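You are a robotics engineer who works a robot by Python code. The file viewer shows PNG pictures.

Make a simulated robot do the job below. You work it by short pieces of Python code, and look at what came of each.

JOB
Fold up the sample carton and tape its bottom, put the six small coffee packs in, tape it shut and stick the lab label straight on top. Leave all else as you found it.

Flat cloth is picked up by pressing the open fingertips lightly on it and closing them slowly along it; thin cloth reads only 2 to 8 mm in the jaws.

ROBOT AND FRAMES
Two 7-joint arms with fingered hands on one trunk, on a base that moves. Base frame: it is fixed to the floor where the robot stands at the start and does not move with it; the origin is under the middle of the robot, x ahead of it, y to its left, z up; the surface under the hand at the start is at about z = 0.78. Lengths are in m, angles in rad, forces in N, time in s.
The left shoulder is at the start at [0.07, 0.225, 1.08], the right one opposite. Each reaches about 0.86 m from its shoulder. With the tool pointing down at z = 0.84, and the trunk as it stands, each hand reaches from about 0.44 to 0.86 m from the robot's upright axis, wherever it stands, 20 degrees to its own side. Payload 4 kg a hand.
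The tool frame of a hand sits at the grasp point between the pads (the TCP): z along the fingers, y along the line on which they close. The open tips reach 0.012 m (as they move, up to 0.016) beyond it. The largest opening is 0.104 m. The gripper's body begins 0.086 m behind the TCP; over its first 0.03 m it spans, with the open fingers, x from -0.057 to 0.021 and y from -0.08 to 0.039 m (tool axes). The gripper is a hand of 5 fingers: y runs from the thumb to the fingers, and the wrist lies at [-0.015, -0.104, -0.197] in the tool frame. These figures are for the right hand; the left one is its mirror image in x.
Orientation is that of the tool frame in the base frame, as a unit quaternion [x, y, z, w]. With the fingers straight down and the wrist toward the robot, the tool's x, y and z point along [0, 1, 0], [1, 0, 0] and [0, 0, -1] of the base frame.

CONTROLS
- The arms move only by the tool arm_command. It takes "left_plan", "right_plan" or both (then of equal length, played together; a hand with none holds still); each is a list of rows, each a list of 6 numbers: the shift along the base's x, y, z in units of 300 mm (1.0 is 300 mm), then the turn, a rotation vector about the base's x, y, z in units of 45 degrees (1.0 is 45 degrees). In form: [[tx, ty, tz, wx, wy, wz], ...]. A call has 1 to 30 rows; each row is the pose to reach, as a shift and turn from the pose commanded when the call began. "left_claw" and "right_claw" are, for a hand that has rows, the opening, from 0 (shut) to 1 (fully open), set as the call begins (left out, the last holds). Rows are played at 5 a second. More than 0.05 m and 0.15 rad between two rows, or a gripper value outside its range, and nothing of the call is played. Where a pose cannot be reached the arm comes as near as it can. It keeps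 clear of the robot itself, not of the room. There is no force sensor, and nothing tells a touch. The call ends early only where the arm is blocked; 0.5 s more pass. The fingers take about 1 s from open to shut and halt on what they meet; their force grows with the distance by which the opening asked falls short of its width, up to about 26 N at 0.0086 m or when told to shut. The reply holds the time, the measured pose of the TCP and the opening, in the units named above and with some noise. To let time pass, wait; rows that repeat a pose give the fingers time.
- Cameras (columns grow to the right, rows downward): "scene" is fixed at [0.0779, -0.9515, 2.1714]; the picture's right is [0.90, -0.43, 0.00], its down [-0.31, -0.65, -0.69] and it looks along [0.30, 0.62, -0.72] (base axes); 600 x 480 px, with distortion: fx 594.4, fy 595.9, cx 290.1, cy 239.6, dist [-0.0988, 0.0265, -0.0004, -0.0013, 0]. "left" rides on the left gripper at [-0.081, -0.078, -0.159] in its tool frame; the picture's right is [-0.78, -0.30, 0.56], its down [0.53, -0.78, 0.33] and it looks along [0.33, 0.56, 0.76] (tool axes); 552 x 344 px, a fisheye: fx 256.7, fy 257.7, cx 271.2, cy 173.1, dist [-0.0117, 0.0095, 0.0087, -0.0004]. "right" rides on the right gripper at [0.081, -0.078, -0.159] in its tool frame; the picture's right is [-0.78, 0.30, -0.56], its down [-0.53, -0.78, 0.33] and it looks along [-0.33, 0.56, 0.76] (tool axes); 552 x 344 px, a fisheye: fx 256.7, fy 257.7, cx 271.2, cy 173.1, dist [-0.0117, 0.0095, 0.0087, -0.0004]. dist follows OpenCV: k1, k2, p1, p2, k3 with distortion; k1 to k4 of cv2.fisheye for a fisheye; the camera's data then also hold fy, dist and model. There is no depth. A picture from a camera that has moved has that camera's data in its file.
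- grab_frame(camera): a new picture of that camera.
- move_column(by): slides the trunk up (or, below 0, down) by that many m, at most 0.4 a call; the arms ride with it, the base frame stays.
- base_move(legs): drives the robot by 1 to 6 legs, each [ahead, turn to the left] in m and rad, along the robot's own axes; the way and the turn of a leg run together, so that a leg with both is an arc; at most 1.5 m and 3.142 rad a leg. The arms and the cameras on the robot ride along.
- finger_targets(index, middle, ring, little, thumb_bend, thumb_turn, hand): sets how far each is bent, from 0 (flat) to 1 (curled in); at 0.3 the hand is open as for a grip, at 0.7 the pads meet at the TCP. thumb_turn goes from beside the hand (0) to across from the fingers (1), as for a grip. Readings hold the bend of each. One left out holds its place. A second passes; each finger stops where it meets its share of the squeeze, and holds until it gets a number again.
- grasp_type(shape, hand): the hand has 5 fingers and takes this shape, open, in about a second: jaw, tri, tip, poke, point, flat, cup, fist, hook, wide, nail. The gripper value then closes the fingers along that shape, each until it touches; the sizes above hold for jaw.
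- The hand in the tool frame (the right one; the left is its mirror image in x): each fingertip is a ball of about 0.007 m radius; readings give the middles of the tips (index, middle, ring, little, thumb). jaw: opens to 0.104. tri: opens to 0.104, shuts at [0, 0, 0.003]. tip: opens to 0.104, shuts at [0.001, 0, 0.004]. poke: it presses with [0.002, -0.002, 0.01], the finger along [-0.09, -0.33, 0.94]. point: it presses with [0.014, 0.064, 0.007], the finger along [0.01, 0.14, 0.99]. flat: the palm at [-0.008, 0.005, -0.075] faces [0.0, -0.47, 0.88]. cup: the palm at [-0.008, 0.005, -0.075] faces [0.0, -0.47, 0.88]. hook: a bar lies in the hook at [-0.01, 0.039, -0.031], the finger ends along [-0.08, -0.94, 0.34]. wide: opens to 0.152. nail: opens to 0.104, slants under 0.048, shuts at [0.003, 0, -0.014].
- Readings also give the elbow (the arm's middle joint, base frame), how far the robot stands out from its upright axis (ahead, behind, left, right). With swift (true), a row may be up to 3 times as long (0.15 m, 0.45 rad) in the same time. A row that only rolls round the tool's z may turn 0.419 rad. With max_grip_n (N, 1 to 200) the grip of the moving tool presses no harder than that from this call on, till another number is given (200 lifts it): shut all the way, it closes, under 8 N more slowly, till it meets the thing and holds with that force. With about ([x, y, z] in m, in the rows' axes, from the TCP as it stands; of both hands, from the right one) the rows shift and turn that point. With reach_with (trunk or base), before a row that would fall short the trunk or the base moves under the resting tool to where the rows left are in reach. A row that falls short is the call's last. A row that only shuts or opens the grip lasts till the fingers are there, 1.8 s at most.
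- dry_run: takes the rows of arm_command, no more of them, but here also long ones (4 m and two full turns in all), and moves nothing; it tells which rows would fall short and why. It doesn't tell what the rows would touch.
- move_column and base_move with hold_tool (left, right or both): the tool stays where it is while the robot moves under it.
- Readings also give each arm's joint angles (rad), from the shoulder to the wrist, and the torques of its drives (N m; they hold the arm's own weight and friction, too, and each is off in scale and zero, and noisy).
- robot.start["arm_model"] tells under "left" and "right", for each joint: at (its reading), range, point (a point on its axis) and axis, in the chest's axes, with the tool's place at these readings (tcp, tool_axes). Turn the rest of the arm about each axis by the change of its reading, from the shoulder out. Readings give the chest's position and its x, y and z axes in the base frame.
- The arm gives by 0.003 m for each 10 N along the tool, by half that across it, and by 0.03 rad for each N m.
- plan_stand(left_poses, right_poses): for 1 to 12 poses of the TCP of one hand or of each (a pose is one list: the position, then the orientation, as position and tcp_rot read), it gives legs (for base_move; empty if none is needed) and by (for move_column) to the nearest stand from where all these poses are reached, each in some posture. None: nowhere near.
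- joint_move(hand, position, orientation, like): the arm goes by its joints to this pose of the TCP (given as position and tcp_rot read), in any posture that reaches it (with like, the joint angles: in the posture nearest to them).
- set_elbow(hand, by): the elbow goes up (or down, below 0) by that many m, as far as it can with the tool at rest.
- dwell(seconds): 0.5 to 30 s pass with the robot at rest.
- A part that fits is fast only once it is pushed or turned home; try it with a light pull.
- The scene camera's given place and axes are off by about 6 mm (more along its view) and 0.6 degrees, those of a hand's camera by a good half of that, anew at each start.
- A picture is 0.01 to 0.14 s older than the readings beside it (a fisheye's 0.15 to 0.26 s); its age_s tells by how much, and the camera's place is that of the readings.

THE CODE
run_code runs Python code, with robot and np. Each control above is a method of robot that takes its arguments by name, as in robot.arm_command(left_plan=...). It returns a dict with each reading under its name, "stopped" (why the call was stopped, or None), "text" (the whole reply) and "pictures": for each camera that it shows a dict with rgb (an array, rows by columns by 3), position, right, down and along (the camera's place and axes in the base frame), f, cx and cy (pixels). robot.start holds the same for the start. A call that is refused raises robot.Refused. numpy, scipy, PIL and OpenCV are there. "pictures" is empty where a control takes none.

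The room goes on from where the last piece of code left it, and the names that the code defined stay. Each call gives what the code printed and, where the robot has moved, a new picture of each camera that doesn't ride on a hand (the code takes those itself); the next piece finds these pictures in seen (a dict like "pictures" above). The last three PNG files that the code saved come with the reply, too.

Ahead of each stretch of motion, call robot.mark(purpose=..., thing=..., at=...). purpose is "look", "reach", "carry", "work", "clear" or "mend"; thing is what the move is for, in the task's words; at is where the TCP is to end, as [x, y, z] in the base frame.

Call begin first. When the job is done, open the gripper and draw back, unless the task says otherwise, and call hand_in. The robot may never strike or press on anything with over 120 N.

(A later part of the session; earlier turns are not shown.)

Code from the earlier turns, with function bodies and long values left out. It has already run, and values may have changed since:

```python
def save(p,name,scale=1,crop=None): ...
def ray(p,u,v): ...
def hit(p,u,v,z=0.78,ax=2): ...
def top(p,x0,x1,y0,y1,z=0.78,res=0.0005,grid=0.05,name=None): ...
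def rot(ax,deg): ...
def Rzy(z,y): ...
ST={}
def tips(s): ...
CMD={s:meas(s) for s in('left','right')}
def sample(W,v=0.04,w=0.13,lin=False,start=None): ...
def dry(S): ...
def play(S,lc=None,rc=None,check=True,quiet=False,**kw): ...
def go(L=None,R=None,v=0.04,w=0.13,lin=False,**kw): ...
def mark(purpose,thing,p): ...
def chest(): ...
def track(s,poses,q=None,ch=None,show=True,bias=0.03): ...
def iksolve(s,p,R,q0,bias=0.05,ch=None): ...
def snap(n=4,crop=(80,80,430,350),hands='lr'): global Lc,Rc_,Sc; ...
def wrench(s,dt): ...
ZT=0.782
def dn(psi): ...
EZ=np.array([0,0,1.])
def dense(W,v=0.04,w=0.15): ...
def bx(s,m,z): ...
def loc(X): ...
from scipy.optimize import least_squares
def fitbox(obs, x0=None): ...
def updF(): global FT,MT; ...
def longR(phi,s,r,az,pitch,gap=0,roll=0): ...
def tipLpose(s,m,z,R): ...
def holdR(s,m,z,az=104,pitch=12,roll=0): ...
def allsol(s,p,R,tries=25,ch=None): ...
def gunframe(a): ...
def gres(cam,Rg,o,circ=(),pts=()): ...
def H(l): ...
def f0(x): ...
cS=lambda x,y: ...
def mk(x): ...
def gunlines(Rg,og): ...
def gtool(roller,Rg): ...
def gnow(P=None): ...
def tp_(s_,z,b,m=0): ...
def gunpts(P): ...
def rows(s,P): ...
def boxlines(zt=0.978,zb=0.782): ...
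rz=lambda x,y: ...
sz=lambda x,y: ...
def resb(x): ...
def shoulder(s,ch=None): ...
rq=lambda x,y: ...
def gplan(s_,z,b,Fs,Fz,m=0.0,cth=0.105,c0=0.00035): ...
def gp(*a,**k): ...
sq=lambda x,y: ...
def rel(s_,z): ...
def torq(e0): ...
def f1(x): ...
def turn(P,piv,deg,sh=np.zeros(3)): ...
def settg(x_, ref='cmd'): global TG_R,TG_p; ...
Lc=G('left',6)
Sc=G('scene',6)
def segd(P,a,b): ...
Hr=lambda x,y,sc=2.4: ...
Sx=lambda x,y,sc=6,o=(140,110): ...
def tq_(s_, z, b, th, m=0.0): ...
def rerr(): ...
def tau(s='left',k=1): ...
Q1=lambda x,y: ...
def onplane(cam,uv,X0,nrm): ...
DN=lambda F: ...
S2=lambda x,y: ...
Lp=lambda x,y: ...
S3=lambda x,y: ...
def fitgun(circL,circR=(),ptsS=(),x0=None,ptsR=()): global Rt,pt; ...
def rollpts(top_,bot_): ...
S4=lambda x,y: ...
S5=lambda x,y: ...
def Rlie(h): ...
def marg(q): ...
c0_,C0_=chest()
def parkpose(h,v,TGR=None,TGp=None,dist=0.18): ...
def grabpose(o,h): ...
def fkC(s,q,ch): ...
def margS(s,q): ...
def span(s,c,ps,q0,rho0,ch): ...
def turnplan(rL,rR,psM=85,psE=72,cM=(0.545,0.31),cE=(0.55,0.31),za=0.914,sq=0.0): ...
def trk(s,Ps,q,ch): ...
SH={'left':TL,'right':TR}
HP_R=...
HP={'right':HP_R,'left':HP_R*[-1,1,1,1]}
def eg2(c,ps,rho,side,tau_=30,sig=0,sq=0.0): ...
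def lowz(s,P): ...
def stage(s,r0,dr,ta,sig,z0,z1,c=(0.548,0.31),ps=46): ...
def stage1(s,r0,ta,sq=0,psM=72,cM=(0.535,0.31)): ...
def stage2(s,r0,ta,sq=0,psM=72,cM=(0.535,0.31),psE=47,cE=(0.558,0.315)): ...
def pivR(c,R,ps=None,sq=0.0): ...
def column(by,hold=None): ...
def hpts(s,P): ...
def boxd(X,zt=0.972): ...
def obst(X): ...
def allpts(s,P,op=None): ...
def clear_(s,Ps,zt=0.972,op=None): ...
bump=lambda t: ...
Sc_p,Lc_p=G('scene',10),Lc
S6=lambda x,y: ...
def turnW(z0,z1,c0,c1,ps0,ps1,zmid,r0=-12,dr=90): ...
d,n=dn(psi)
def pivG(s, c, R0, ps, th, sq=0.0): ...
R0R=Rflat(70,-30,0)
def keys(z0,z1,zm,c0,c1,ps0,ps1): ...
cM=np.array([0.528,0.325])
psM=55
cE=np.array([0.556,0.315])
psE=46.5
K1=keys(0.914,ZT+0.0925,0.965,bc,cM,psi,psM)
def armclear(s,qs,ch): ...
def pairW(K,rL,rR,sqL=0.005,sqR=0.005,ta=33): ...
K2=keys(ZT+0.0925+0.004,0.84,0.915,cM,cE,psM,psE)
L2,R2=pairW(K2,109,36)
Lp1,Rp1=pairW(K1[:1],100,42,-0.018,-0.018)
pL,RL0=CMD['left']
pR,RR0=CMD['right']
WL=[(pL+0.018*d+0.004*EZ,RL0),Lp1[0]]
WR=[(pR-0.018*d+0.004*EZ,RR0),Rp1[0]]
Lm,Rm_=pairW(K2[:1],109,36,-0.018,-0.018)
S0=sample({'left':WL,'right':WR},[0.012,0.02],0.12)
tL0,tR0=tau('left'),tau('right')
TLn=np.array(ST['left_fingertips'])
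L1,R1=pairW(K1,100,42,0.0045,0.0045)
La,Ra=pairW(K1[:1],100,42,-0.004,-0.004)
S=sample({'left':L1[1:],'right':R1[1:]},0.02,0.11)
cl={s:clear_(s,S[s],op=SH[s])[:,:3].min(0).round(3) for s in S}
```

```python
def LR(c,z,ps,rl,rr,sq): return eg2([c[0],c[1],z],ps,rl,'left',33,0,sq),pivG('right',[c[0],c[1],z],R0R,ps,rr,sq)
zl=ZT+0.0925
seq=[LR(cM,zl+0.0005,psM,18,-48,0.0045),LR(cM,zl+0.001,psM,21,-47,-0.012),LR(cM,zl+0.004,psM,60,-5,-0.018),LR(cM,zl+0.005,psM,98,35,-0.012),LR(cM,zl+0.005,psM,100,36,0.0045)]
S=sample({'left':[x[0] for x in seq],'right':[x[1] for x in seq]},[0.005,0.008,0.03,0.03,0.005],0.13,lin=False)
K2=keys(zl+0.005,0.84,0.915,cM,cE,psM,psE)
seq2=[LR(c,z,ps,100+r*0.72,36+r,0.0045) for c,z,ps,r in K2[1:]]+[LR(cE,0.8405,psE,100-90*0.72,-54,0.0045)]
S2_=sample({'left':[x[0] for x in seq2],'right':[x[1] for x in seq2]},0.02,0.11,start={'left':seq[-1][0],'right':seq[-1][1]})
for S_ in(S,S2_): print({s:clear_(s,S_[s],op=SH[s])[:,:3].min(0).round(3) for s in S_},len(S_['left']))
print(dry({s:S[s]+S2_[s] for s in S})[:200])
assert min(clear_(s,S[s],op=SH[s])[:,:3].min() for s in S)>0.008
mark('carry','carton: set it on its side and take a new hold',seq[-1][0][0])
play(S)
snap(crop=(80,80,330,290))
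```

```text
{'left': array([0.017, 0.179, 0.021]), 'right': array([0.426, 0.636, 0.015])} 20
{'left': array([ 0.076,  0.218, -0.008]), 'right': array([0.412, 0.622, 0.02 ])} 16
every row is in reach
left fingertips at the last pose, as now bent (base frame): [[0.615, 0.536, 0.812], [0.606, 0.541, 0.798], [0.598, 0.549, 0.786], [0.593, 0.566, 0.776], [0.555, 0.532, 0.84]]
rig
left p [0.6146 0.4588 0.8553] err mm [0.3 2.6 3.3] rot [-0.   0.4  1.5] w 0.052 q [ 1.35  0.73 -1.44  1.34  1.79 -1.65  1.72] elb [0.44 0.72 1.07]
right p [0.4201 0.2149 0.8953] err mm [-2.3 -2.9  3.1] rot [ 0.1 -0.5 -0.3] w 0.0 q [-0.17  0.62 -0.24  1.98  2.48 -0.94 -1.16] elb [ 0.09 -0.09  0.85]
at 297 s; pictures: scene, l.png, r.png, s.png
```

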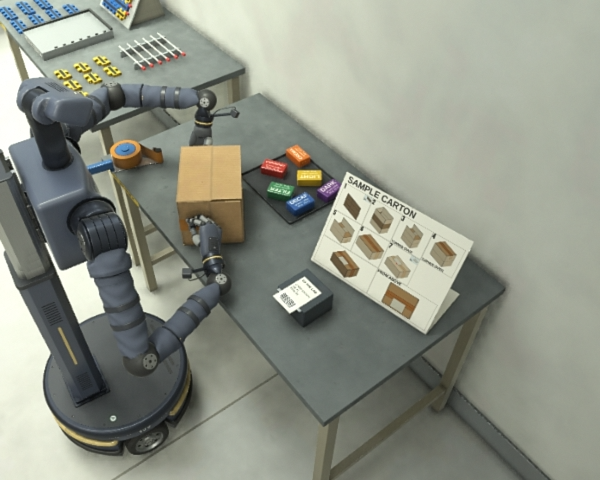

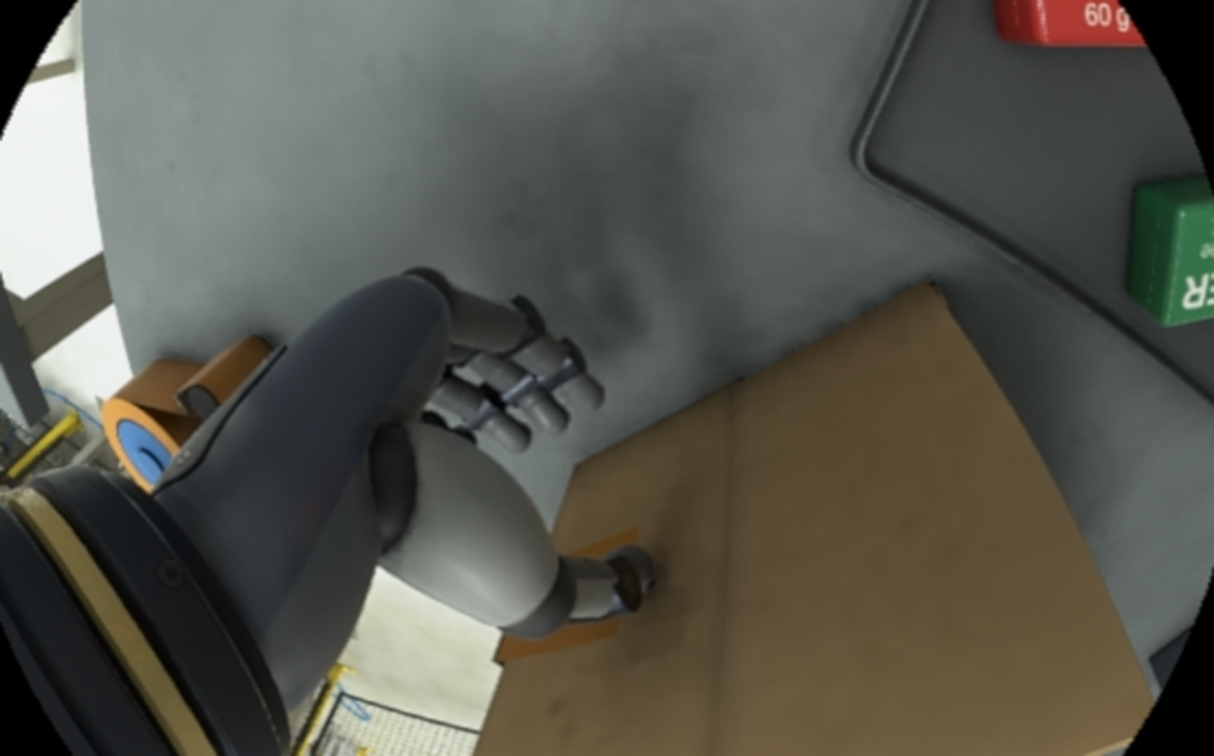

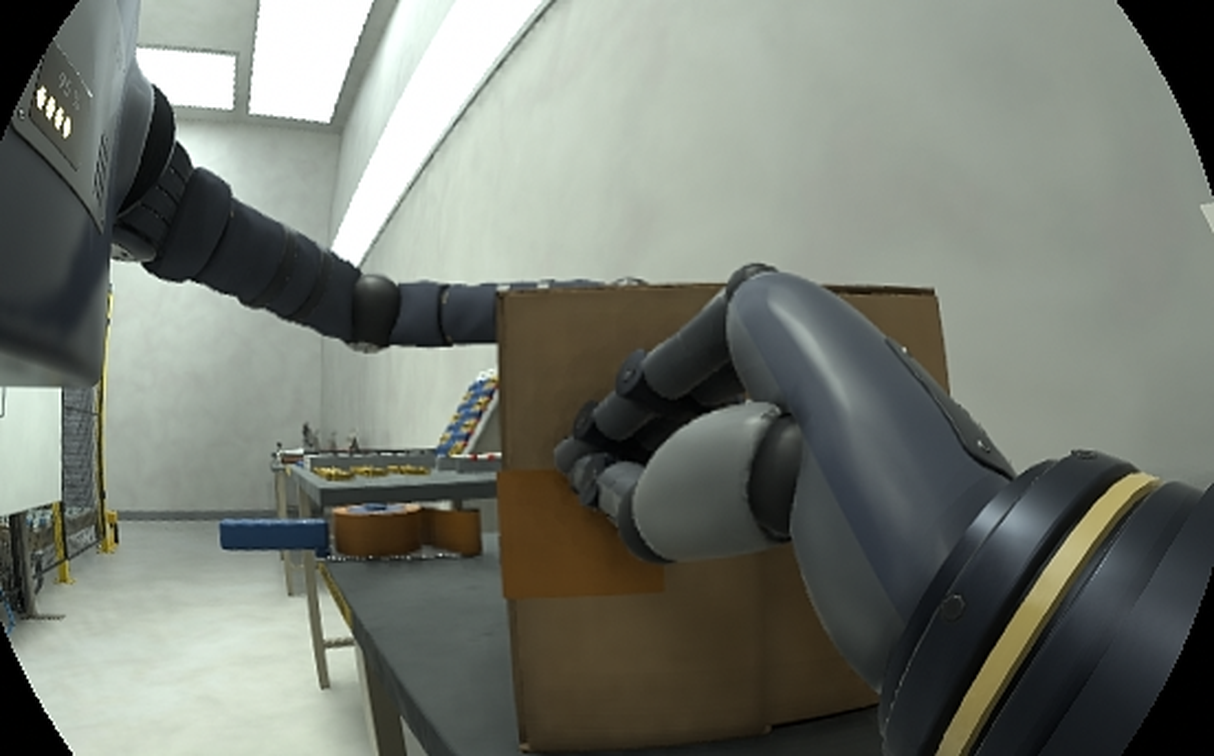

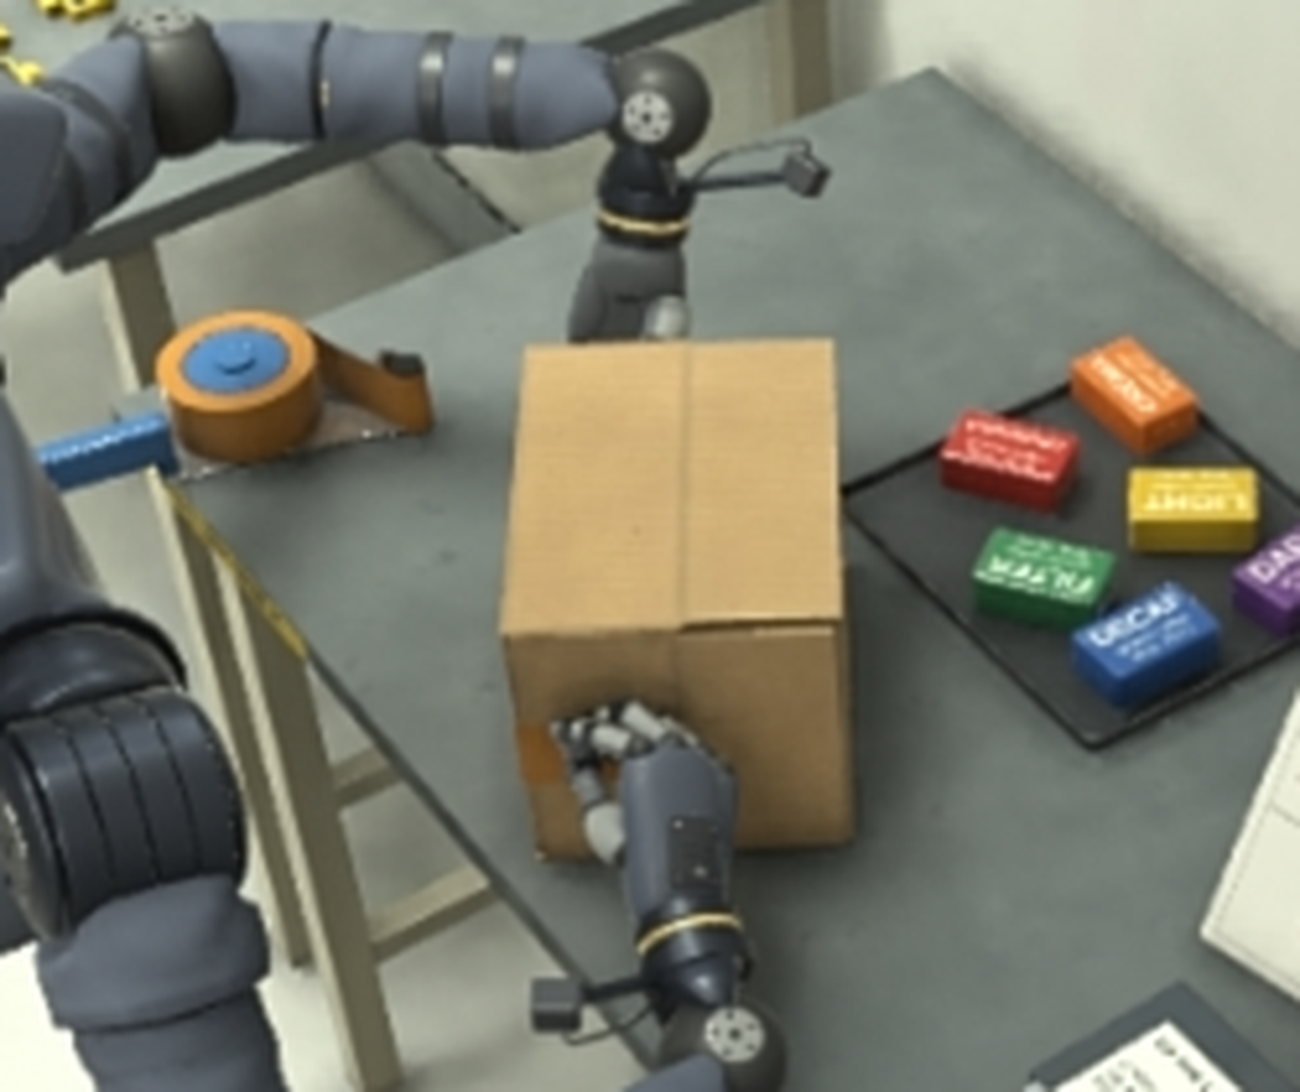

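```python
best=[]
for rho in (15,25,35,45,55):
    for ta in (15,25,33,42):
        for sig in (-40,-20,0,20,40):
            P=eg2([cE[0],cE[1],0.845],psE,rho,'left',ta,sig,0.0045);c_=clear_('left',[P],op=SH['left'])[0]
            b=SH['left']@P[1].T@(-dn(psE)[0]);dd_=b[4]-b[:4].max()
            d_=dn(psE)[0];oth=((HP['left'][:9,:3]@P[1].T)@(-d_)+HP_R[:9,3]).max()-b[4]-0.007
            if dd_>0.008 and oth<-0.004: best.append((round(min(c_[0],c_[2]),3),rho,ta,sig,c_[:3].round(3),round(dd_,3)))
best.sort(key=lambda x:-x[0])
for b in best[:10]: print(b)
xs=fitbox([(Sc,S6(526,347),(0.133,0.058,0.967)),(Sc,S6(832,340),(0.133,-0.132,0.967)),(Sc,S6(502,633),(-0.133,0.058,0.967)),(Sc,S6(840,619),(-0.133,-0.132,0.967))],[0.528,0.325,55])
```

```text
(np.float64(0.031), 35, 42, 40, array([0.037, 0.208, 0.031]), np.float64(0.032))
(np.float64(0.027), 25, 33, 40, array([0.04 , 0.199, 0.027]), np.float64(0.026))
(np.float64(0.027), 45, 42, 40, array([0.064, 0.217, 0.027]), np.float64(0.032))
(np.float64(0.026), 35, 33, 40, array([0.053, 0.201, 0.026]), np.float64(0.026))
(np.float64(0.023), 35, 25, 40, array([0.071, 0.2  , 0.023]), np.float64(0.02))
(np.float64(0.021), 15, 33, 20, array([0.028, 0.199, 0.021]), np.float64(0.033))
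(np.float64(0.021), 45, 33, 40, array([0.072, 0.208, 0.021]), np.float64(0.026))
(np.float64(0.021), 55, 42, 40, array([0.094, 0.233, 0.021]), np.float64(0.032))
(np.float64(0.02), 35, 15, 40, array([0.099, 0.203, 0.02 ]), np.float64(0.012))
(np.float64(0.019), 25, 42, 20, array([0.022, 0.209, 0.019]), np.float64(0.041))
fit [ 0.5247  0.3328 57.1376] res mm [1.5 3.9 2.3 2.6]
at 297 s; pictures: none, as the robot has not moved
```

```python
def LR2(c,z,ps,r,sq,dzl=0.011):
    t=-r/90
    return eg2([c[0],c[1],z+dzl*np.sin(t*np.pi/2)],ps,100-67*t,'left',33,35*t,sq),pivG('right',[c[0],c[1],z],R0R,ps,36+r,sq)
seq2=[LR2(c,z,ps,r,0.0045) for c,z,ps,r in K2[1:]]+[LR2(cE,0.842,psE,-90,0.0045)]
S2_=sample({'left':[x[0] for x in seq2],'right':[x[1] for x in seq2]},[0.02]*6+[0.006],0.11)
cl={s:clear_(s,S2_[s],op=SH[s])[:,:3].min(0).round(3) for s in S2_};print(cl,len(S2_['left']))
r=track('left',S2_['left'],show=False);print(r[-1][0].round(2),armclear('left',[x[0] for x in r],chest()))
assert min(v.min() for v in cl.values())>0.008
mark('work','carton: second quarter turn, stand it on its bottom',seq2[-1][0][0])
play(S2_)
snap(crop=(80,80,330,290))
```

```text
{'left': array([0.054, 0.202, 0.031]), 'right': array([0.412, 0.622, 0.021])} 19
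[ 0.5   0.57 -0.41  1.34  1.97 -0.91 -0.04] [-0.005  0.083  0.054]
left p [0.6838 0.4094 0.858 ] err mm [0.6 3.7 0.1] rot [-0.2  0.9  0.2] w 0.0551 q [ 0.61  0.73 -0.71  1.35  2.28 -0.76 -0.14] elb [0.35 0.74 0.92]
right p [0.4426 0.2167 0.8186] err mm [-2.1  0.6  1.6] rot [ 0.3 -0.  -0.2] w 0.0 q [-0.19  0.77 -0.34  2.29  1.52 -0.68 -1.79] elb [ 0.08 -0.13  0.88]
at 302 s; pictures: scene, l.png, r.png, s.png
```

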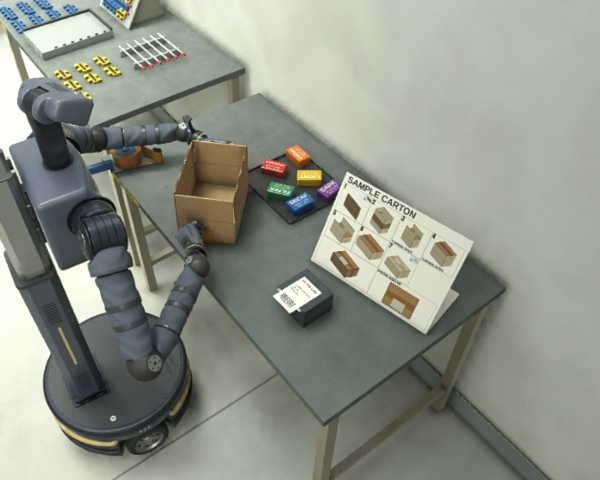

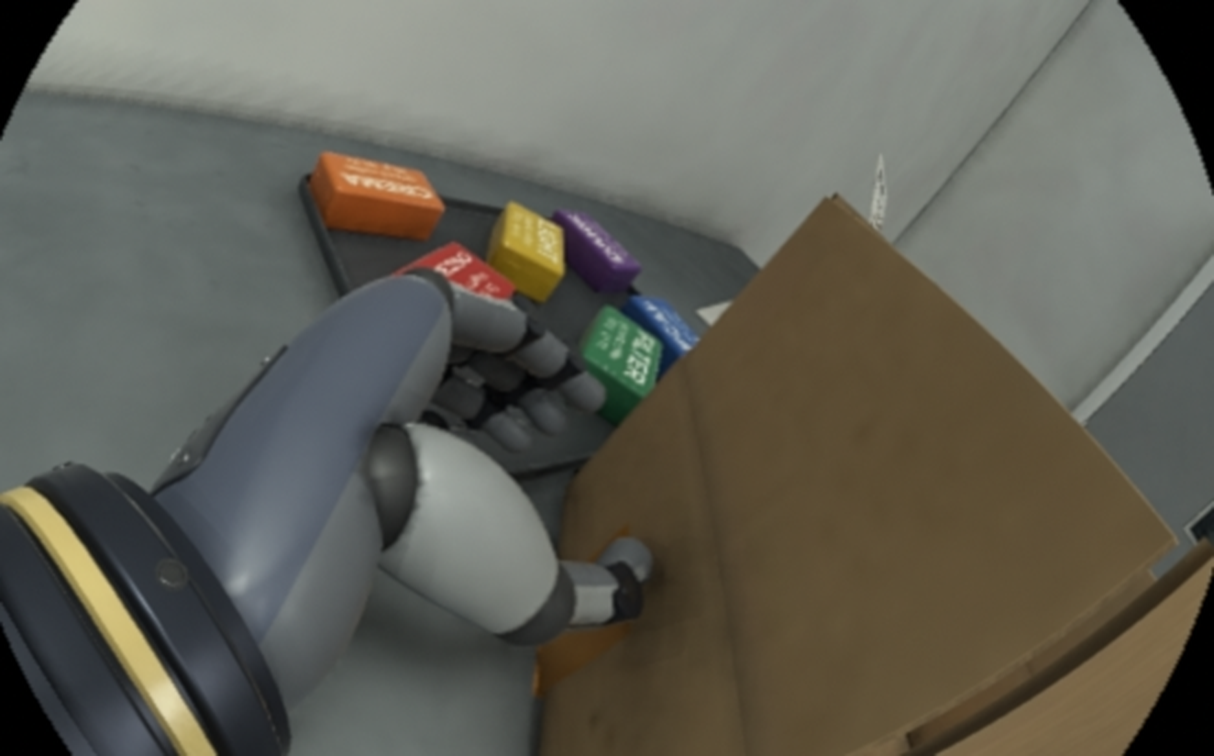

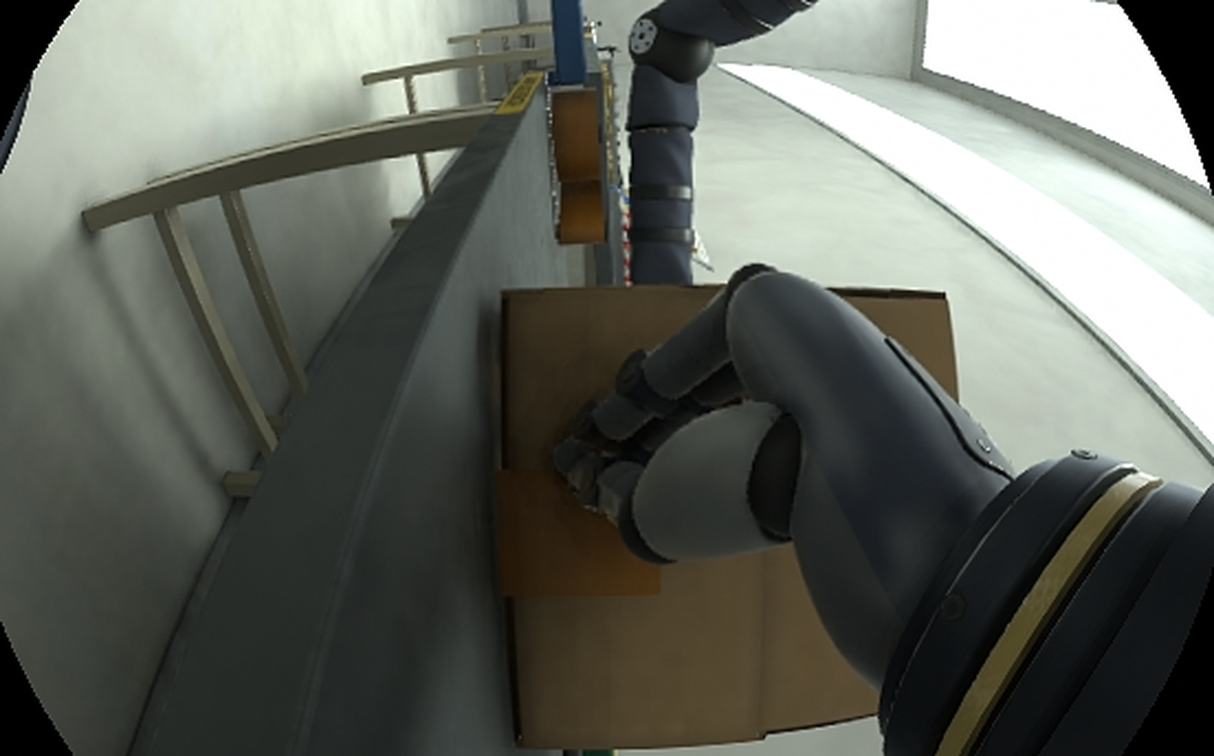

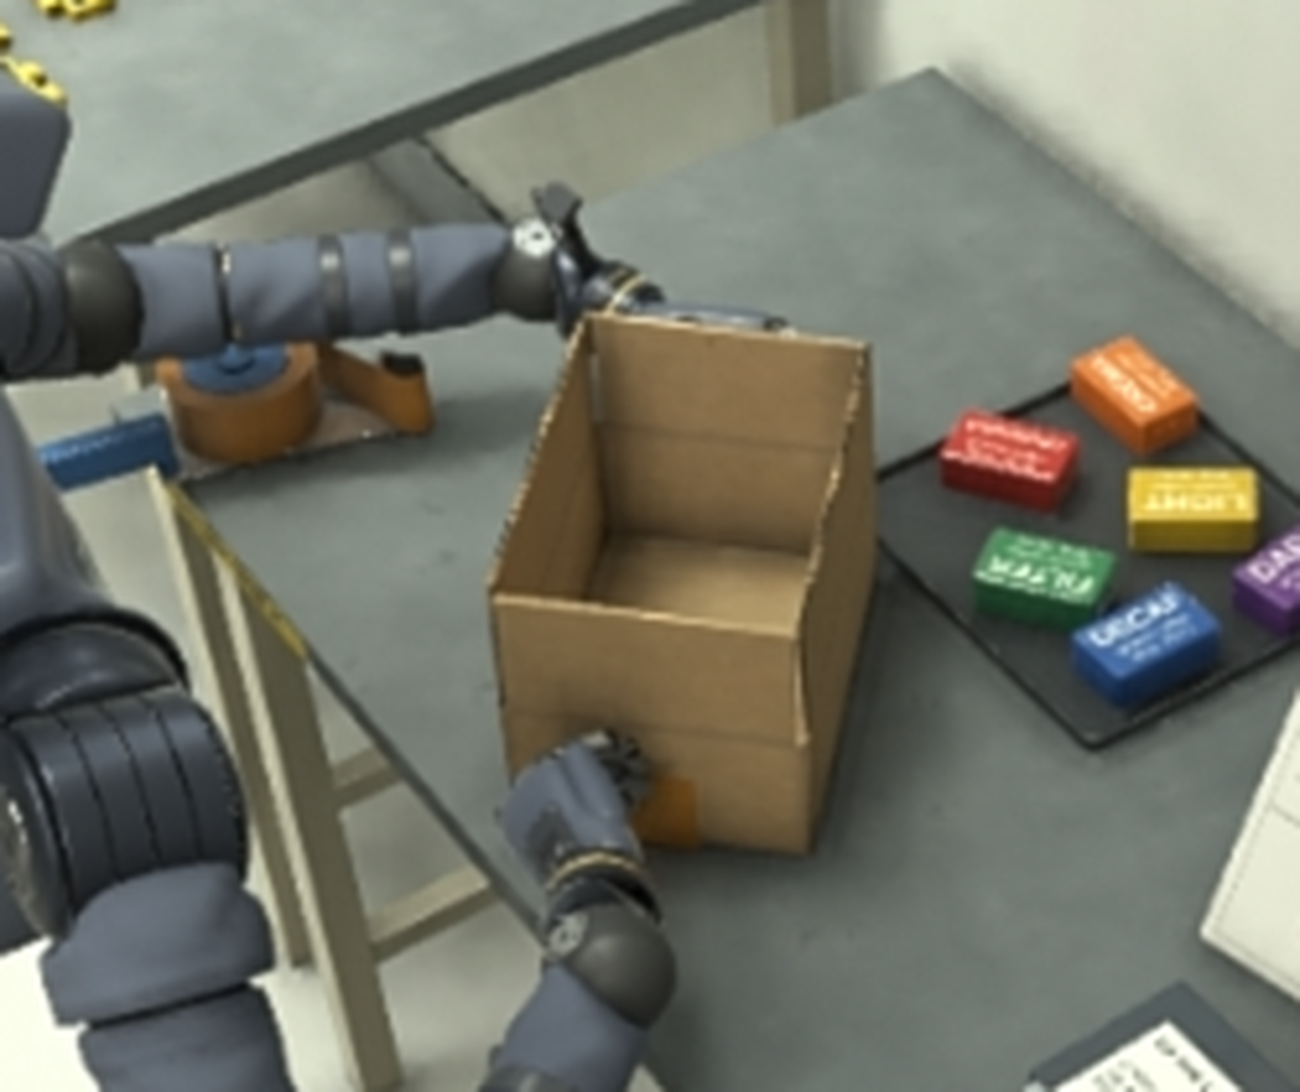

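```python
save(Sc_p,'s.png',14,(250,135,350,225))
save(Lc_p,'l.png',7,(0,110,150,240))
save(Lc,'r.png',6,(130,55,330,205))
```

```text
at 302 s; pictures: s.png, l.png, r.png
```

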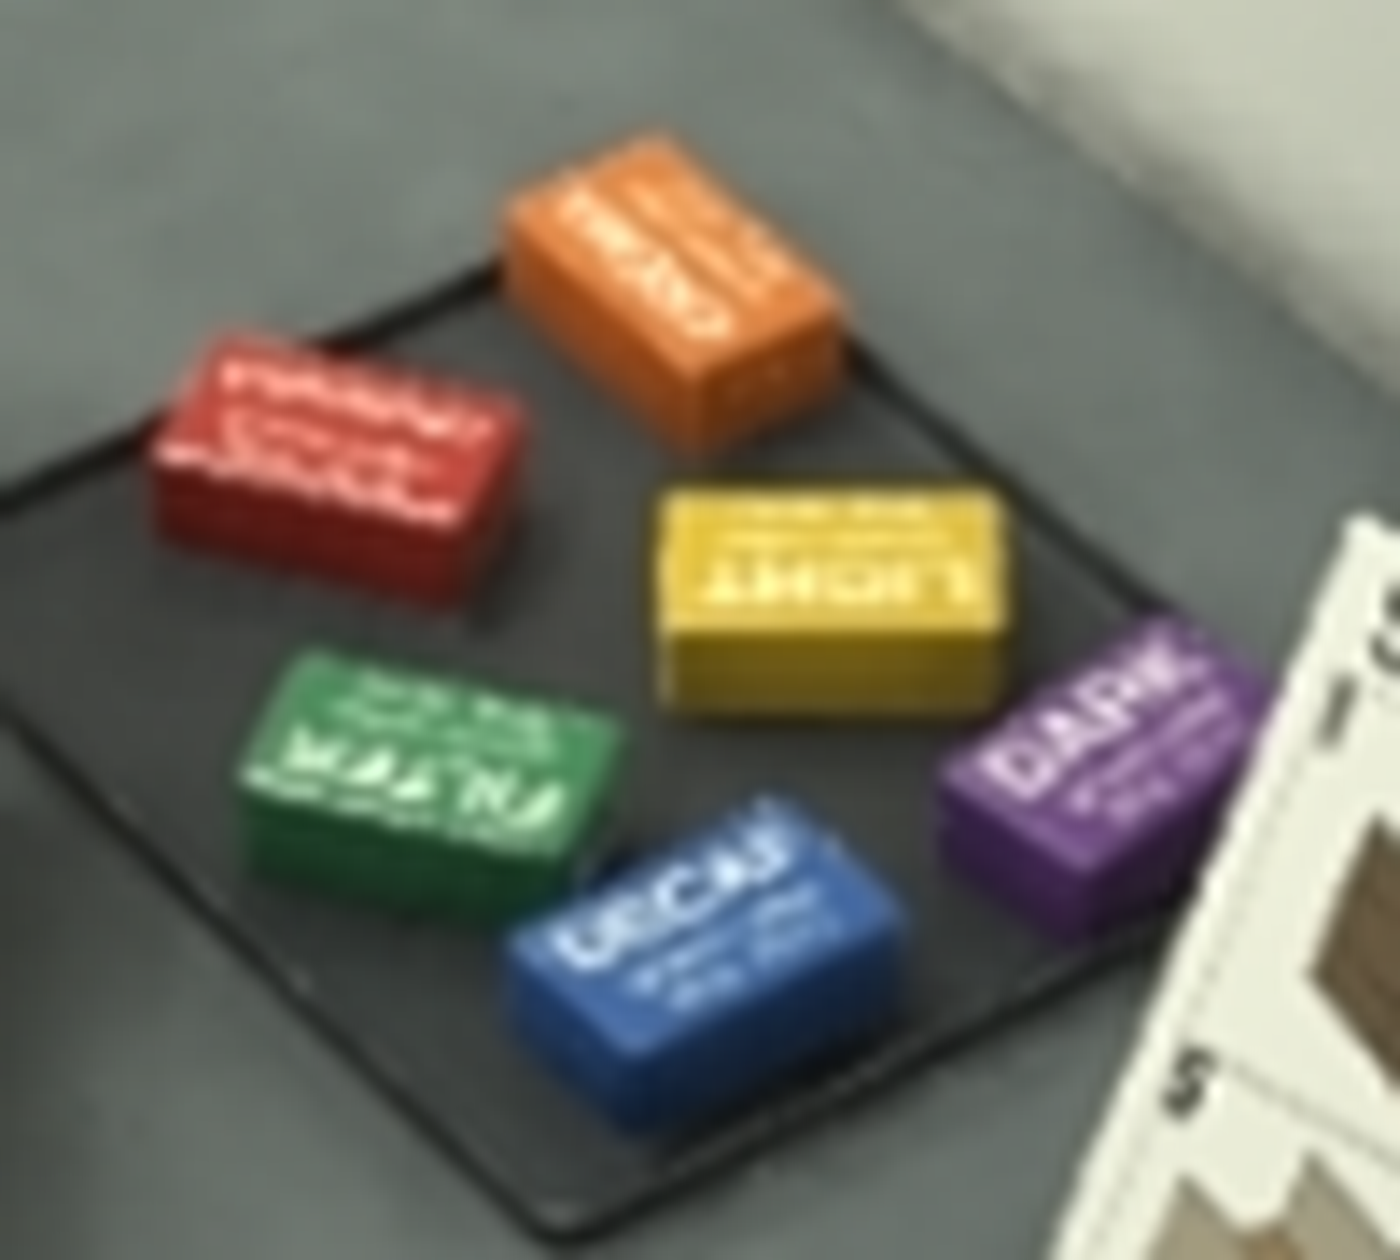

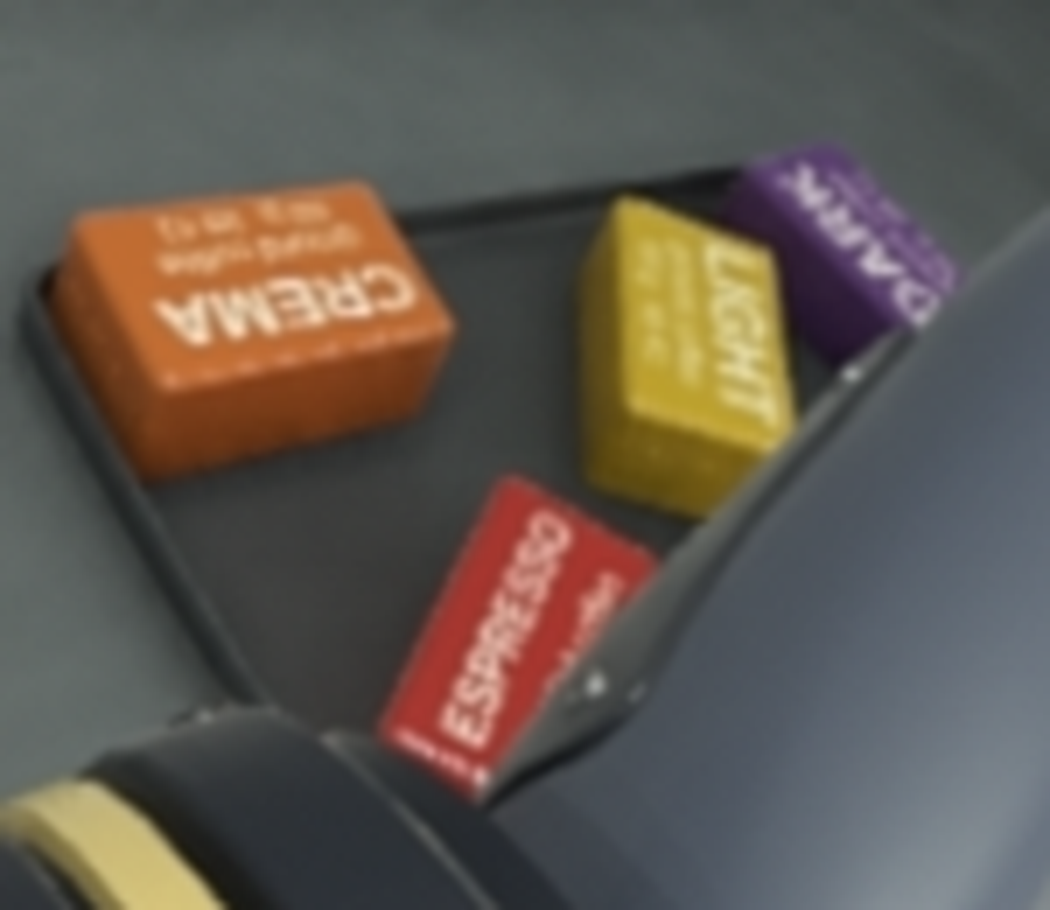

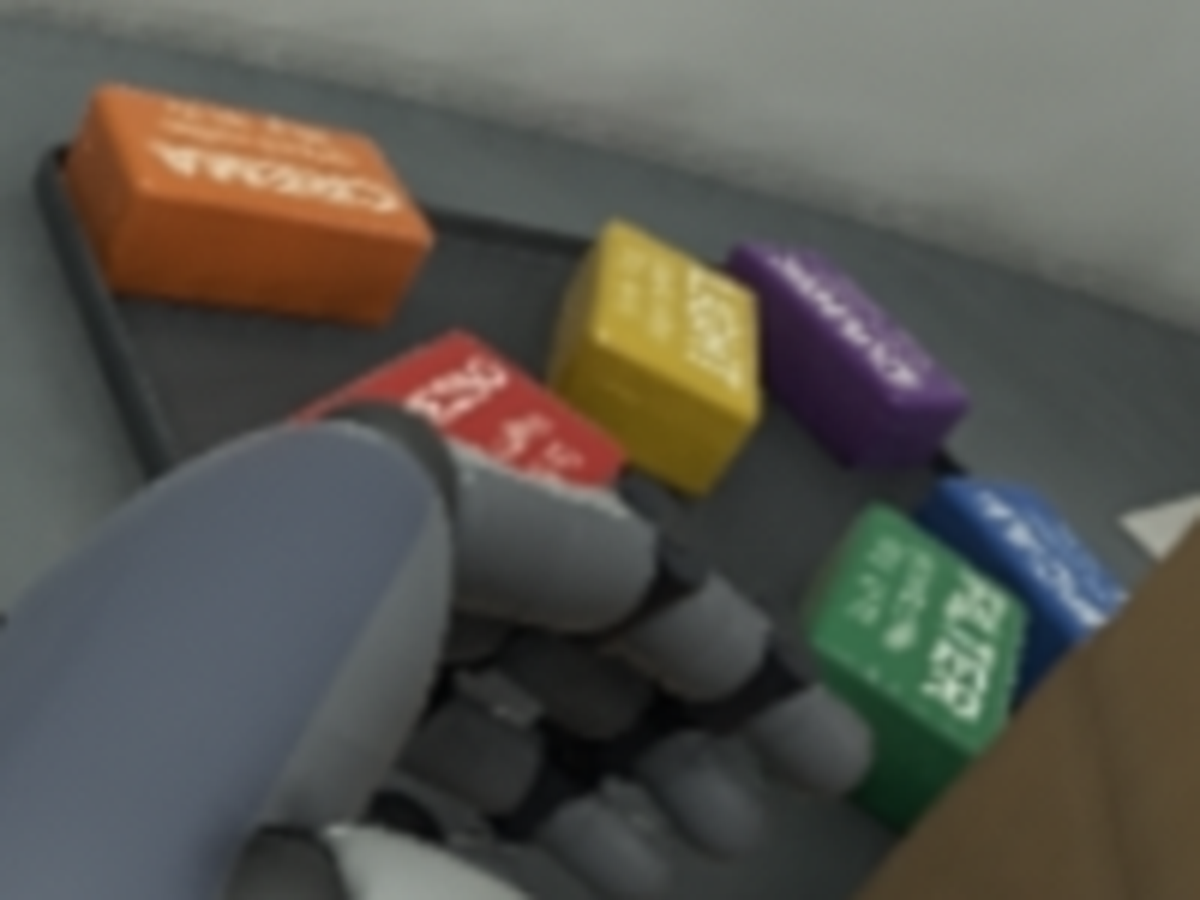

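```python
Lc_q=Lc
cS=lambda x,y:Sx(x,y,14,(250,135));cP=lambda x,y:Sx(x,y,7,(0,110));cQ=lambda x,y:Sx(x,y,6,(130,55))
OB={'CREMA':[('S',1,[(500,212),(660,128),(855,298),(697,378)]),('S',0,[(695,458)]),('P',1,[(78,213),(365,180),(457,325),(165,388)]),('P',0,[(145,483),(418,418)]),('Q',1,[(100,83),(372,135),(437,238),(140,187)]),('Q',0,[(110,293),(385,327)])],
'ESPRESSO':[('S',1,[(222,330),(535,398),(460,520),(148,450)]),('S',0,[(455,615)]),('P',1,[(508,470),(378,730)]),('Q',1,[(457,326),(628,455)])],
'LIGHT':[('S',1,[(660,487),(1003,485),(1008,628),(658,630)]),('S',0,[(663,718),(1000,712)]),('P',1,[(618,195),(772,248),(628,408)]),('P',0,[(585,482)]),('Q',1,[(612,215),(757,288),(757,425),(597,340)]),('Q',0,[(703,497)])],
'FILTER':[('S',1,[(303,645),(630,718),(558,855),(235,778)]),('Q',1,[(875,500),(1032,612),(980,755),(808,635)])],
'DECAF':[('S',1,[(503,935),(770,788),(910,912),(630,1052)]),('S',0,[(628,1140)])],
'DARK':[('S',1,[(935,768),(1160,610),(1075,868)]),('S',0,[(1070,945)]),('Q',1,[(738,243),(812,245),(972,402),(885,403)])]}
PK={'DECAF':[0.80,0.162,0],'FILTER':[0.782,0.248,-57],'ESPRESSO':[0.835,0.363,-60],'LIGHT':[0.905,0.247,-38],'DARK':[0.925,0.155,5],'CREMA':[0.95,0.365,90]}
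def pcorn(x,Lp_,Wp_,z):
    a,b=dn(x[2]);return np.array([[x[0],x[1],z]+i*a*Lp_/2+j*b*Wp_/2 for i,j in((1,1),(1,-1),(-1,-1),(-1,1))])
names=list(PK)
def res(x):
    Lp_,Wp_,Hp_,z0,du,dv=x[:6];r=[]
    for k,nm in enumerate(names):
        for cam,tp,uvs in OB[nm]:
            C,cv={'S':(Sc_p,cS),'P':(Lc_p,cP),'Q':(Lc_q,cQ)}[cam];o=C['position']-(np.array([du,dv,0]) if cam=='S' else 0)
            X=pcorn(x[6+3*k:9+3*k],Lp_,Wp_,z0+Hp_*tp)
            for uv in uvs:
                ry=ray(C,*cv(*uv));ry=ry/np.linalg.norm(ry);E=(X-o)-np.outer((X-o)@ry,ry);r+=list(E[np.argmin((E**2).sum(1))])
    return np.r_[r,(z0-0.786)*0.5]
o_=least_squares(res,np.r_[0.078,0.05,0.03,0.786,0.003,0.004,np.ravel([PK[k] for k in names])],x_scale=np.r_[[1]*6,[1,1,1000]*6]);print(o_.x[:6].round(4),'rms',o_.fun.std())
for k,nm in enumerate(names): PK[nm]=o_.x[6+3*k:9+3*k];print(nm,PK[nm].round(4))
PL_,PW_,PH_,PZ_=o_.x[:4]
def plines(x,z=None):
    X=pcorn(x,PL_,PW_,PZ_+PH_ if z is None else z);return [(X[i],X[(i+1)%4]) for i in range(4)]
xs=fitbox([(Sc,S6(588,316),(0.133,0.0925,0.972)),(Sc,S6(868,343),(0.133,-0.0925,0.972)),(Sc,S6(492,592),(-0.133,0.0925,0.972)),(Sc,S6(806,853),(-0.133,-0.0925,0.782)),(Sc,S6(806,742),(-0.133,-0.0925,0.882))],[0.556,0.315,46])
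```

```text
[ 0.0828  0.0496  0.0285  0.7896  0.005  -0.007 ] rms 0.001240183826126796
DECAF [0.7979 0.1734 0.6234]
FILTER [  0.7831   0.2616 -55.8332]
ESPRESSO [  0.8355   0.3712 -57.5797]
LIGHT [  0.9036   0.2582 -36.4291]
DARK [0.9216 0.1673 7.7372]
CREMA [ 0.9455  0.3744 88.9546]
fit [ 0.5655  0.316  46.1537] res mm [2.1 5.4 8.2 4.9 1.5]
at 302 s; pictures: none, as the robot has not moved
```

```python
HP_R=np.array([[-0.015,-0.104,-0.197,0.034],[-0.015,-0.09,-0.17,0.032],[-0.015,-0.075,-0.142,0.031],[0.081,-0.078,-0.159,0.02],[0.04,-0.08,-0.155,0.009],[-0.042,0.02,-0.095,0.016],[0.006,0.024,-0.092,0.016],[-0.04,-0.03,-0.115,0.018],[-0.045,0.05,-0.05,0.011],[0.008,0.055,-0.045,0.011],[0.0,-0.055,-0.09,0.024],[0,-0.055,-0.04,0.013]])
HP={'right':HP_R,'left':HP_R*[-1,1,1,1]}
def Rtop(h,tilt=0,lean=0):
    # tool z down, y heading h; tilt>0 raises the wrist; lean>0 leans the hand to the left of y
    y,x=dn(h);return rot(y,-lean)@rot(x,tilt)@Rzy(-EZ,y)
def jawtips(s,w):
    t=np.array([[0.006,w/2+0.007,0.004],[-0.011,w/2+0.007,0.004],[-0.027,w/2+0.007,0.0],[-0.043,w/2+0.009,-0.014],[0,-w/2-0.007,0.003]]);return t*([-1,1,1] if s=='left' else 1)
def walld(X,zt=0.974):
    l=np.array([loc(x) for x in X]);e=np.c_[np.abs(l[:,0])-0.131,np.abs(l[:,1])-0.0905];h=np.where(e.max(1)<0,-e.max(1),np.linalg.norm(np.maximum(e,0),axis=1))
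    return np.hypot(h,np.maximum(l[:,2]-zt,0))-0.002
def wclear(s,P,w=0.058,zt=0.974):
    X,r=allpts(s,P,jawtips(s,w));c_=walld(X,zt)-r;return c_.min().round(3),int(c_.argmin())
bc=np.array([0.551,0.317,0]);psi=46.2;d,n=dn(psi)
print((Rtop(0,10)@[0,-0.104,-0.197]).round(3),(Rtop(0,0,10)@[0,-0.104,-0.197]).round(3))
JOB=[('FILTER','right',0,10,-0.038,-0.044,0.810,0.016),('ESPRESSO','left',0,10,-0.038,0.044,0.810,-0.016),('LIGHT','right',0,-2,0.038,-0.044,0.810,0.016),('CREMA','left',0,-2,0.038,0.044,0.810,-0.016),('DECAF','right',0,3,0,-0.04,0.84,0.012),('DARK','right',1,-3,0,0.036,0.84,0.005)]
def pickpose(nm,bylen,tilt,off,z=0.809):
    x=PK[nm];h=x[2]+(0 if bylen else 90);h=(h+60)%180-60;y,xx=dn(h);return (np.array([x[0],x[1],z])+off*xx,Rtop(h,tilt)),h
for du,dz in((0.11,0.06),(0.13,0.09)):
  ch=(c0_+[du*0.996,-du*0.089,dz],C0_);print('--',du,dz)
  for nm,s,bl,ti,s_,m_,z_,off in JOB:
    P,h=pickpose(nm,bl,ti,off);Q=(bx(s_,m_+off,z_),Rtop(psi,ti+(3 if s_<0 else 0)));q0=[0.9,0.9,-0.8,1.2,1.9,-1.2,0]
    q,e,a,el=iksolve(s,*P,q0,ch=ch,bias=0.1);q2,e2,a2,el2=iksolve(s,*Q,q,ch=ch,bias=0.1)
    wr=P[0]+P[1]@HP[s][0,:3];fa=np.array([el+(wr-el)*t for t in np.linspace(0,1,9)])
    print(nm,round(h),'pick',q.round(1),round(e,3),'el',el.round(2),'fore',(walld(fa)-0.04).min().round(3),'hand',wclear(s,P,0.08),'| place',q2.round(1),round(e2,3),el2.round(2),wclear(s,Q,0.09 if bl else 0.058))
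```

```text
[-0.068  0.     0.212] [-0.104  0.034  0.194]
-- 0.11 0.06
FILTER 34 pick [ 1.1  0.3 -1.3  1.4  1.  -1.2  0.4] 0.0 el [ 0.53 -0.01  1.02] fore 0.069 hand (np.float64(-0.011), 3) | place [ 1.   0.5 -1.4  2.2  0.8 -1.4  0.7] 0.0 [ 0.47 -0.09  1.  ] (np.float64(0.002), 5)
ESPRESSO 32 pick [ 1.2  0.3 -1.3  1.2  0.7 -1.5  1.5] 0.0 el [0.58 0.58 1.03] fore 0.027 hand (np.float64(0.048), 1) | place [ 1.5 -0.1 -2.1  1.2  1.8 -1.5  1.9] 0.142 [0.6  0.47 1.12] (np.float64(0.002), 5)
LIGHT 54 pick [ 1.2  0.  -1.   0.6  1.3 -1.  -0.7] 0.0 el [0.54 0.07 1.03] fore 0.068 hand (np.float64(0.097), 3) | place [ 1.1 -0.2 -1.2  0.6  1.3 -1.3 -0.3] 0.156 [0.54 0.15 1.02] (np.float64(0.002), 5)
CREMA -1 pick [ 1.1  0.2 -1.1  0.9  0.6 -1.   0.8] 0.0 el [0.58 0.56 1.02] fore 0.041 hand (np.float64(0.097), 0) | place [ 1.   0.4 -1.4  0.9  1.4 -1.   0.8] 0.269 [0.55 0.61 0.98] (np.float64(0.002), 5)
DECAF 91 pick [ 1.1  0.3 -1.   1.   1.6 -1.4 -1.2] 0.0 el [ 0.51 -0.04  1.01] fore 0.141 hand (np.float64(0.12), 9) | place [ 1.2 -0.  -1.4  1.   1.4 -1.4  0. ] 0.145 [0.55 0.08 1.04] (np.float64(0.002), 5)
DARK 8 pick [ 1.1  0.2 -1.1  0.9  0.7 -0.9  0.5] 0.0 el [0.53 0.01 1.02] fore 0.106 hand (np.float64(0.138), 3) | place [ 1.2 -0.3 -1.5  0.9  1.3 -1.4  0.2] 0.175 [0.54 0.16 1.04] (np.float64(0.008), 4)
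-- 0.13 0.09
FILTER 34 pick [ 1.1  0.3 -1.3  1.4  0.9 -1.1  0.4] 0.0 el [ 0.53 -0.02  1.03] fore 0.069 hand (np.float64(-0.011), 3) | place [ 0.9  0.5 -1.5  2.2  0.7 -1.4  0.7] 0.0 [ 0.48 -0.09  1.  ] (np.float64(0.002), 5)
ESPRESSO 32 pick [ 1.1  0.3 -1.3  1.3  0.6 -1.5  1.6] 0.0 el [0.59 0.58 1.04] fore 0.029 hand (np.float64(0.048), 1) | place [ 1.4 -0.  -2.   1.3  1.6 -1.5  1.9] 0.135 [0.62 0.48 1.11] (np.float64(0.002), 5)
LIGHT 54 pick [ 1.1  0.1 -1.   0.7  1.3 -0.9 -0.6] 0.0 el [0.55 0.05 1.03] fore 0.086 hand (np.float64(0.097), 3) | place [ 1.  -0.2 -1.3  0.7  1.3 -1.2 -0.2] 0.155 [0.55 0.13 1.02] (np.float64(0.002), 5)
CREMA -1 pick [ 1.1  0.2 -1.1  1.   0.5 -1.   0.9] 0.0 el [0.59 0.57 1.03] fore 0.055 hand (np.float64(0.097), 0) | place [ 0.6  0.3 -0.9  1.   0.8 -1.   0.9] 0.285 [0.5  0.59 0.92] (np.float64(0.002), 5)
DECAF 91 pick [ 1.   0.4 -1.1  1.1  1.5 -1.3 -1.2] 0.0 el [ 0.52 -0.05  1.03] fore 0.152 hand (np.float64(0.12), 9) | place [ 1.1  0.  -1.4  1.1  1.3 -1.3  0.1] 0.145 [0.56 0.07 1.04] (np.float64(0.002), 5)
DARK 8 pick [ 1.1  0.2 -1.1  1.   0.7 -0.9  0.5] 0.0 el [ 0.54 -0.01  1.03] fore 0.117 hand (np.float64(0.138), 3) | place [ 1.1 -0.2 -1.5  1.   1.2 -1.3  0.2] 0.174 [0.55 0.15 1.04] (np.float64(0.008), 4)
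at 302 s; pictures: none, as the robot has not moved
```

```python
HP_R[3]=[0.084,-0.083,-0.166,0.019];HP={'right':HP_R,'left':HP_R*[-1,1,1,1]}
JOB=[('FILTER','left',0,9,-0.038,0.0435,0.810,-0.02),('DECAF','right',0,9,-0.038,-0.0435,0.810,0.02),('ESPRESSO','left',0,5,0.038,0.0435,0.810,-0.02),('LIGHT','right',0,2,0.038,-0.0435,0.810,0.02),('CREMA','left',0,2,0,0.043,0.84,-0.02),('DARK','right',1,0,0,-0.033,0.84,0.007)]
du,dz=0.125,0.09;chL=(c0_+[du*0.996,-du*0.089,dz],C0_)
for nm,s,bl,ti,s_,m_,z_,off in JOB:
    P,h=pickpose(nm,bl,ti,off);Q=(bx(s_,m_+off,z_),Rtop(psi,ti+(4 if s_<0 else 0)));q0=[0.9,0.5,-1.0,1.5,1.0,-1.2,0.5]
    q,e,a,el=iksolve(s,*P,q0,ch=chL,bias=0.05)
    qs,E,els=trk(s,dense([P,(P[0]+0.2*EZ,P[1]),(Q[0]+0.2*EZ,Q[1]),Q]),q,chL)
    wr=P[0]+P[1]@HP[s][0,:3];fa=np.array([el+(wr-el)*t for t in np.linspace(0,1,9)])
    print(nm,round(h),'pick',q.round(1),round(e,3),'el',el.round(2),'fore',(walld(fa)-0.04).min().round(3),'hand',wclear(s,P,0.08),'| place',qs[-1].round(1),'E',round(E,3),'m',round(min(margS(s,x) for x in qs),2),els[-1].round(2),wclear(s,Q,0.09 if bl else 0.058))
top(Sc_p,0.6,1.12,-0.5,0.1,z=0.782,res=0.001,name='s.png')
for uv in [(345,172),(311,260)]: print([hit(Sc_p,*uv,z).round(3) for z in (0.782,1.0,1.04,1.08)])
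```

```text
FILTER 34 pick [ 1.  -0.  -1.1  1.2  0.3 -1.7  1.6] 0.0 el [0.57 0.48 1.  ] fore -0.012 hand (np.float64(0.073), 7) | place [ 1.2  0.2 -1.9  2.1  1.  -1.9  2.9] E 0.014 m 0.05 [0.6  0.54 1.07] (np.float64(0.007), 5)
DECAF 91 pick [ 1.   0.4 -1.1  1.1  1.5 -1.3 -1.1] 0.0 el [ 0.52 -0.04  1.03] fore 0.144 hand (np.float64(0.111), 9) | place [ 1.1  0.5 -1.7  2.2  0.7 -1.2  0.9] E 0.0 m 0.2 [ 0.5  -0.09  1.05] (np.float64(0.007), 5)
ESPRESSO 32 pick [ 1.   0.2 -1.1  1.3  0.3 -1.6  1.5] 0.0 el [0.57 0.56 1.  ] fore 0.005 hand (np.float64(0.039), 1) | place [ 1.4  0.3 -2.   2.2  1.  -1.8  2.9] E 0.0 m 0.09 [0.61 0.58 1.1 ] (np.float64(0.007), 5)
LIGHT 54 pick [ 1.1  0.  -1.1  0.6  1.3 -1.  -0.6] 0.0 el [0.56 0.07 1.05] fore 0.081 hand (np.float64(0.091), 3) | place [ 1.   0.4 -1.6  2.   0.6 -1.1  0.8] E 0.0 m 0.32 [ 0.5  -0.06  1.02] (np.float64(0.007), 5)
CREMA -1 pick [ 1.1  0.2 -1.1  0.8  0.6 -1.   0.7] 0.0 el [0.59 0.54 1.04] fore 0.047 hand (np.float64(0.111), 0) | place [ 2.1 -0.3 -2.4  2.1  1.7 -1.1  3. ] E 0.016 m 0.05 [0.56 0.4  1.32] (np.float64(0.007), 5)
DARK 8 pick [ 1.1  0.2 -1.1  0.9  0.7 -0.9  0.5] 0.0 el [0.54 0.01 1.03] fore 0.107 hand (np.float64(0.137), 3) | place [ 1.1  0.6 -1.6  2.2  0.6 -1.2  0.9] E 0.0 m 0.18 [ 0.49 -0.1   1.04] (np.float64(0.004), 5)
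[array([1.05 , 0.218, 0.782]), array([0.868, 0.034, 1.   ]), array([0.834, 0.001, 1.04 ]), array([ 0.801, -0.033,  1.08 ])]
[array([ 0.69 , -0.037,  0.782]), array([ 0.564, -0.181,  1.   ]), array([ 0.541, -0.207,  1.04 ]), array([ 0.518, -0.233,  1.08 ])]
at 302 s; pictures: s.png
```

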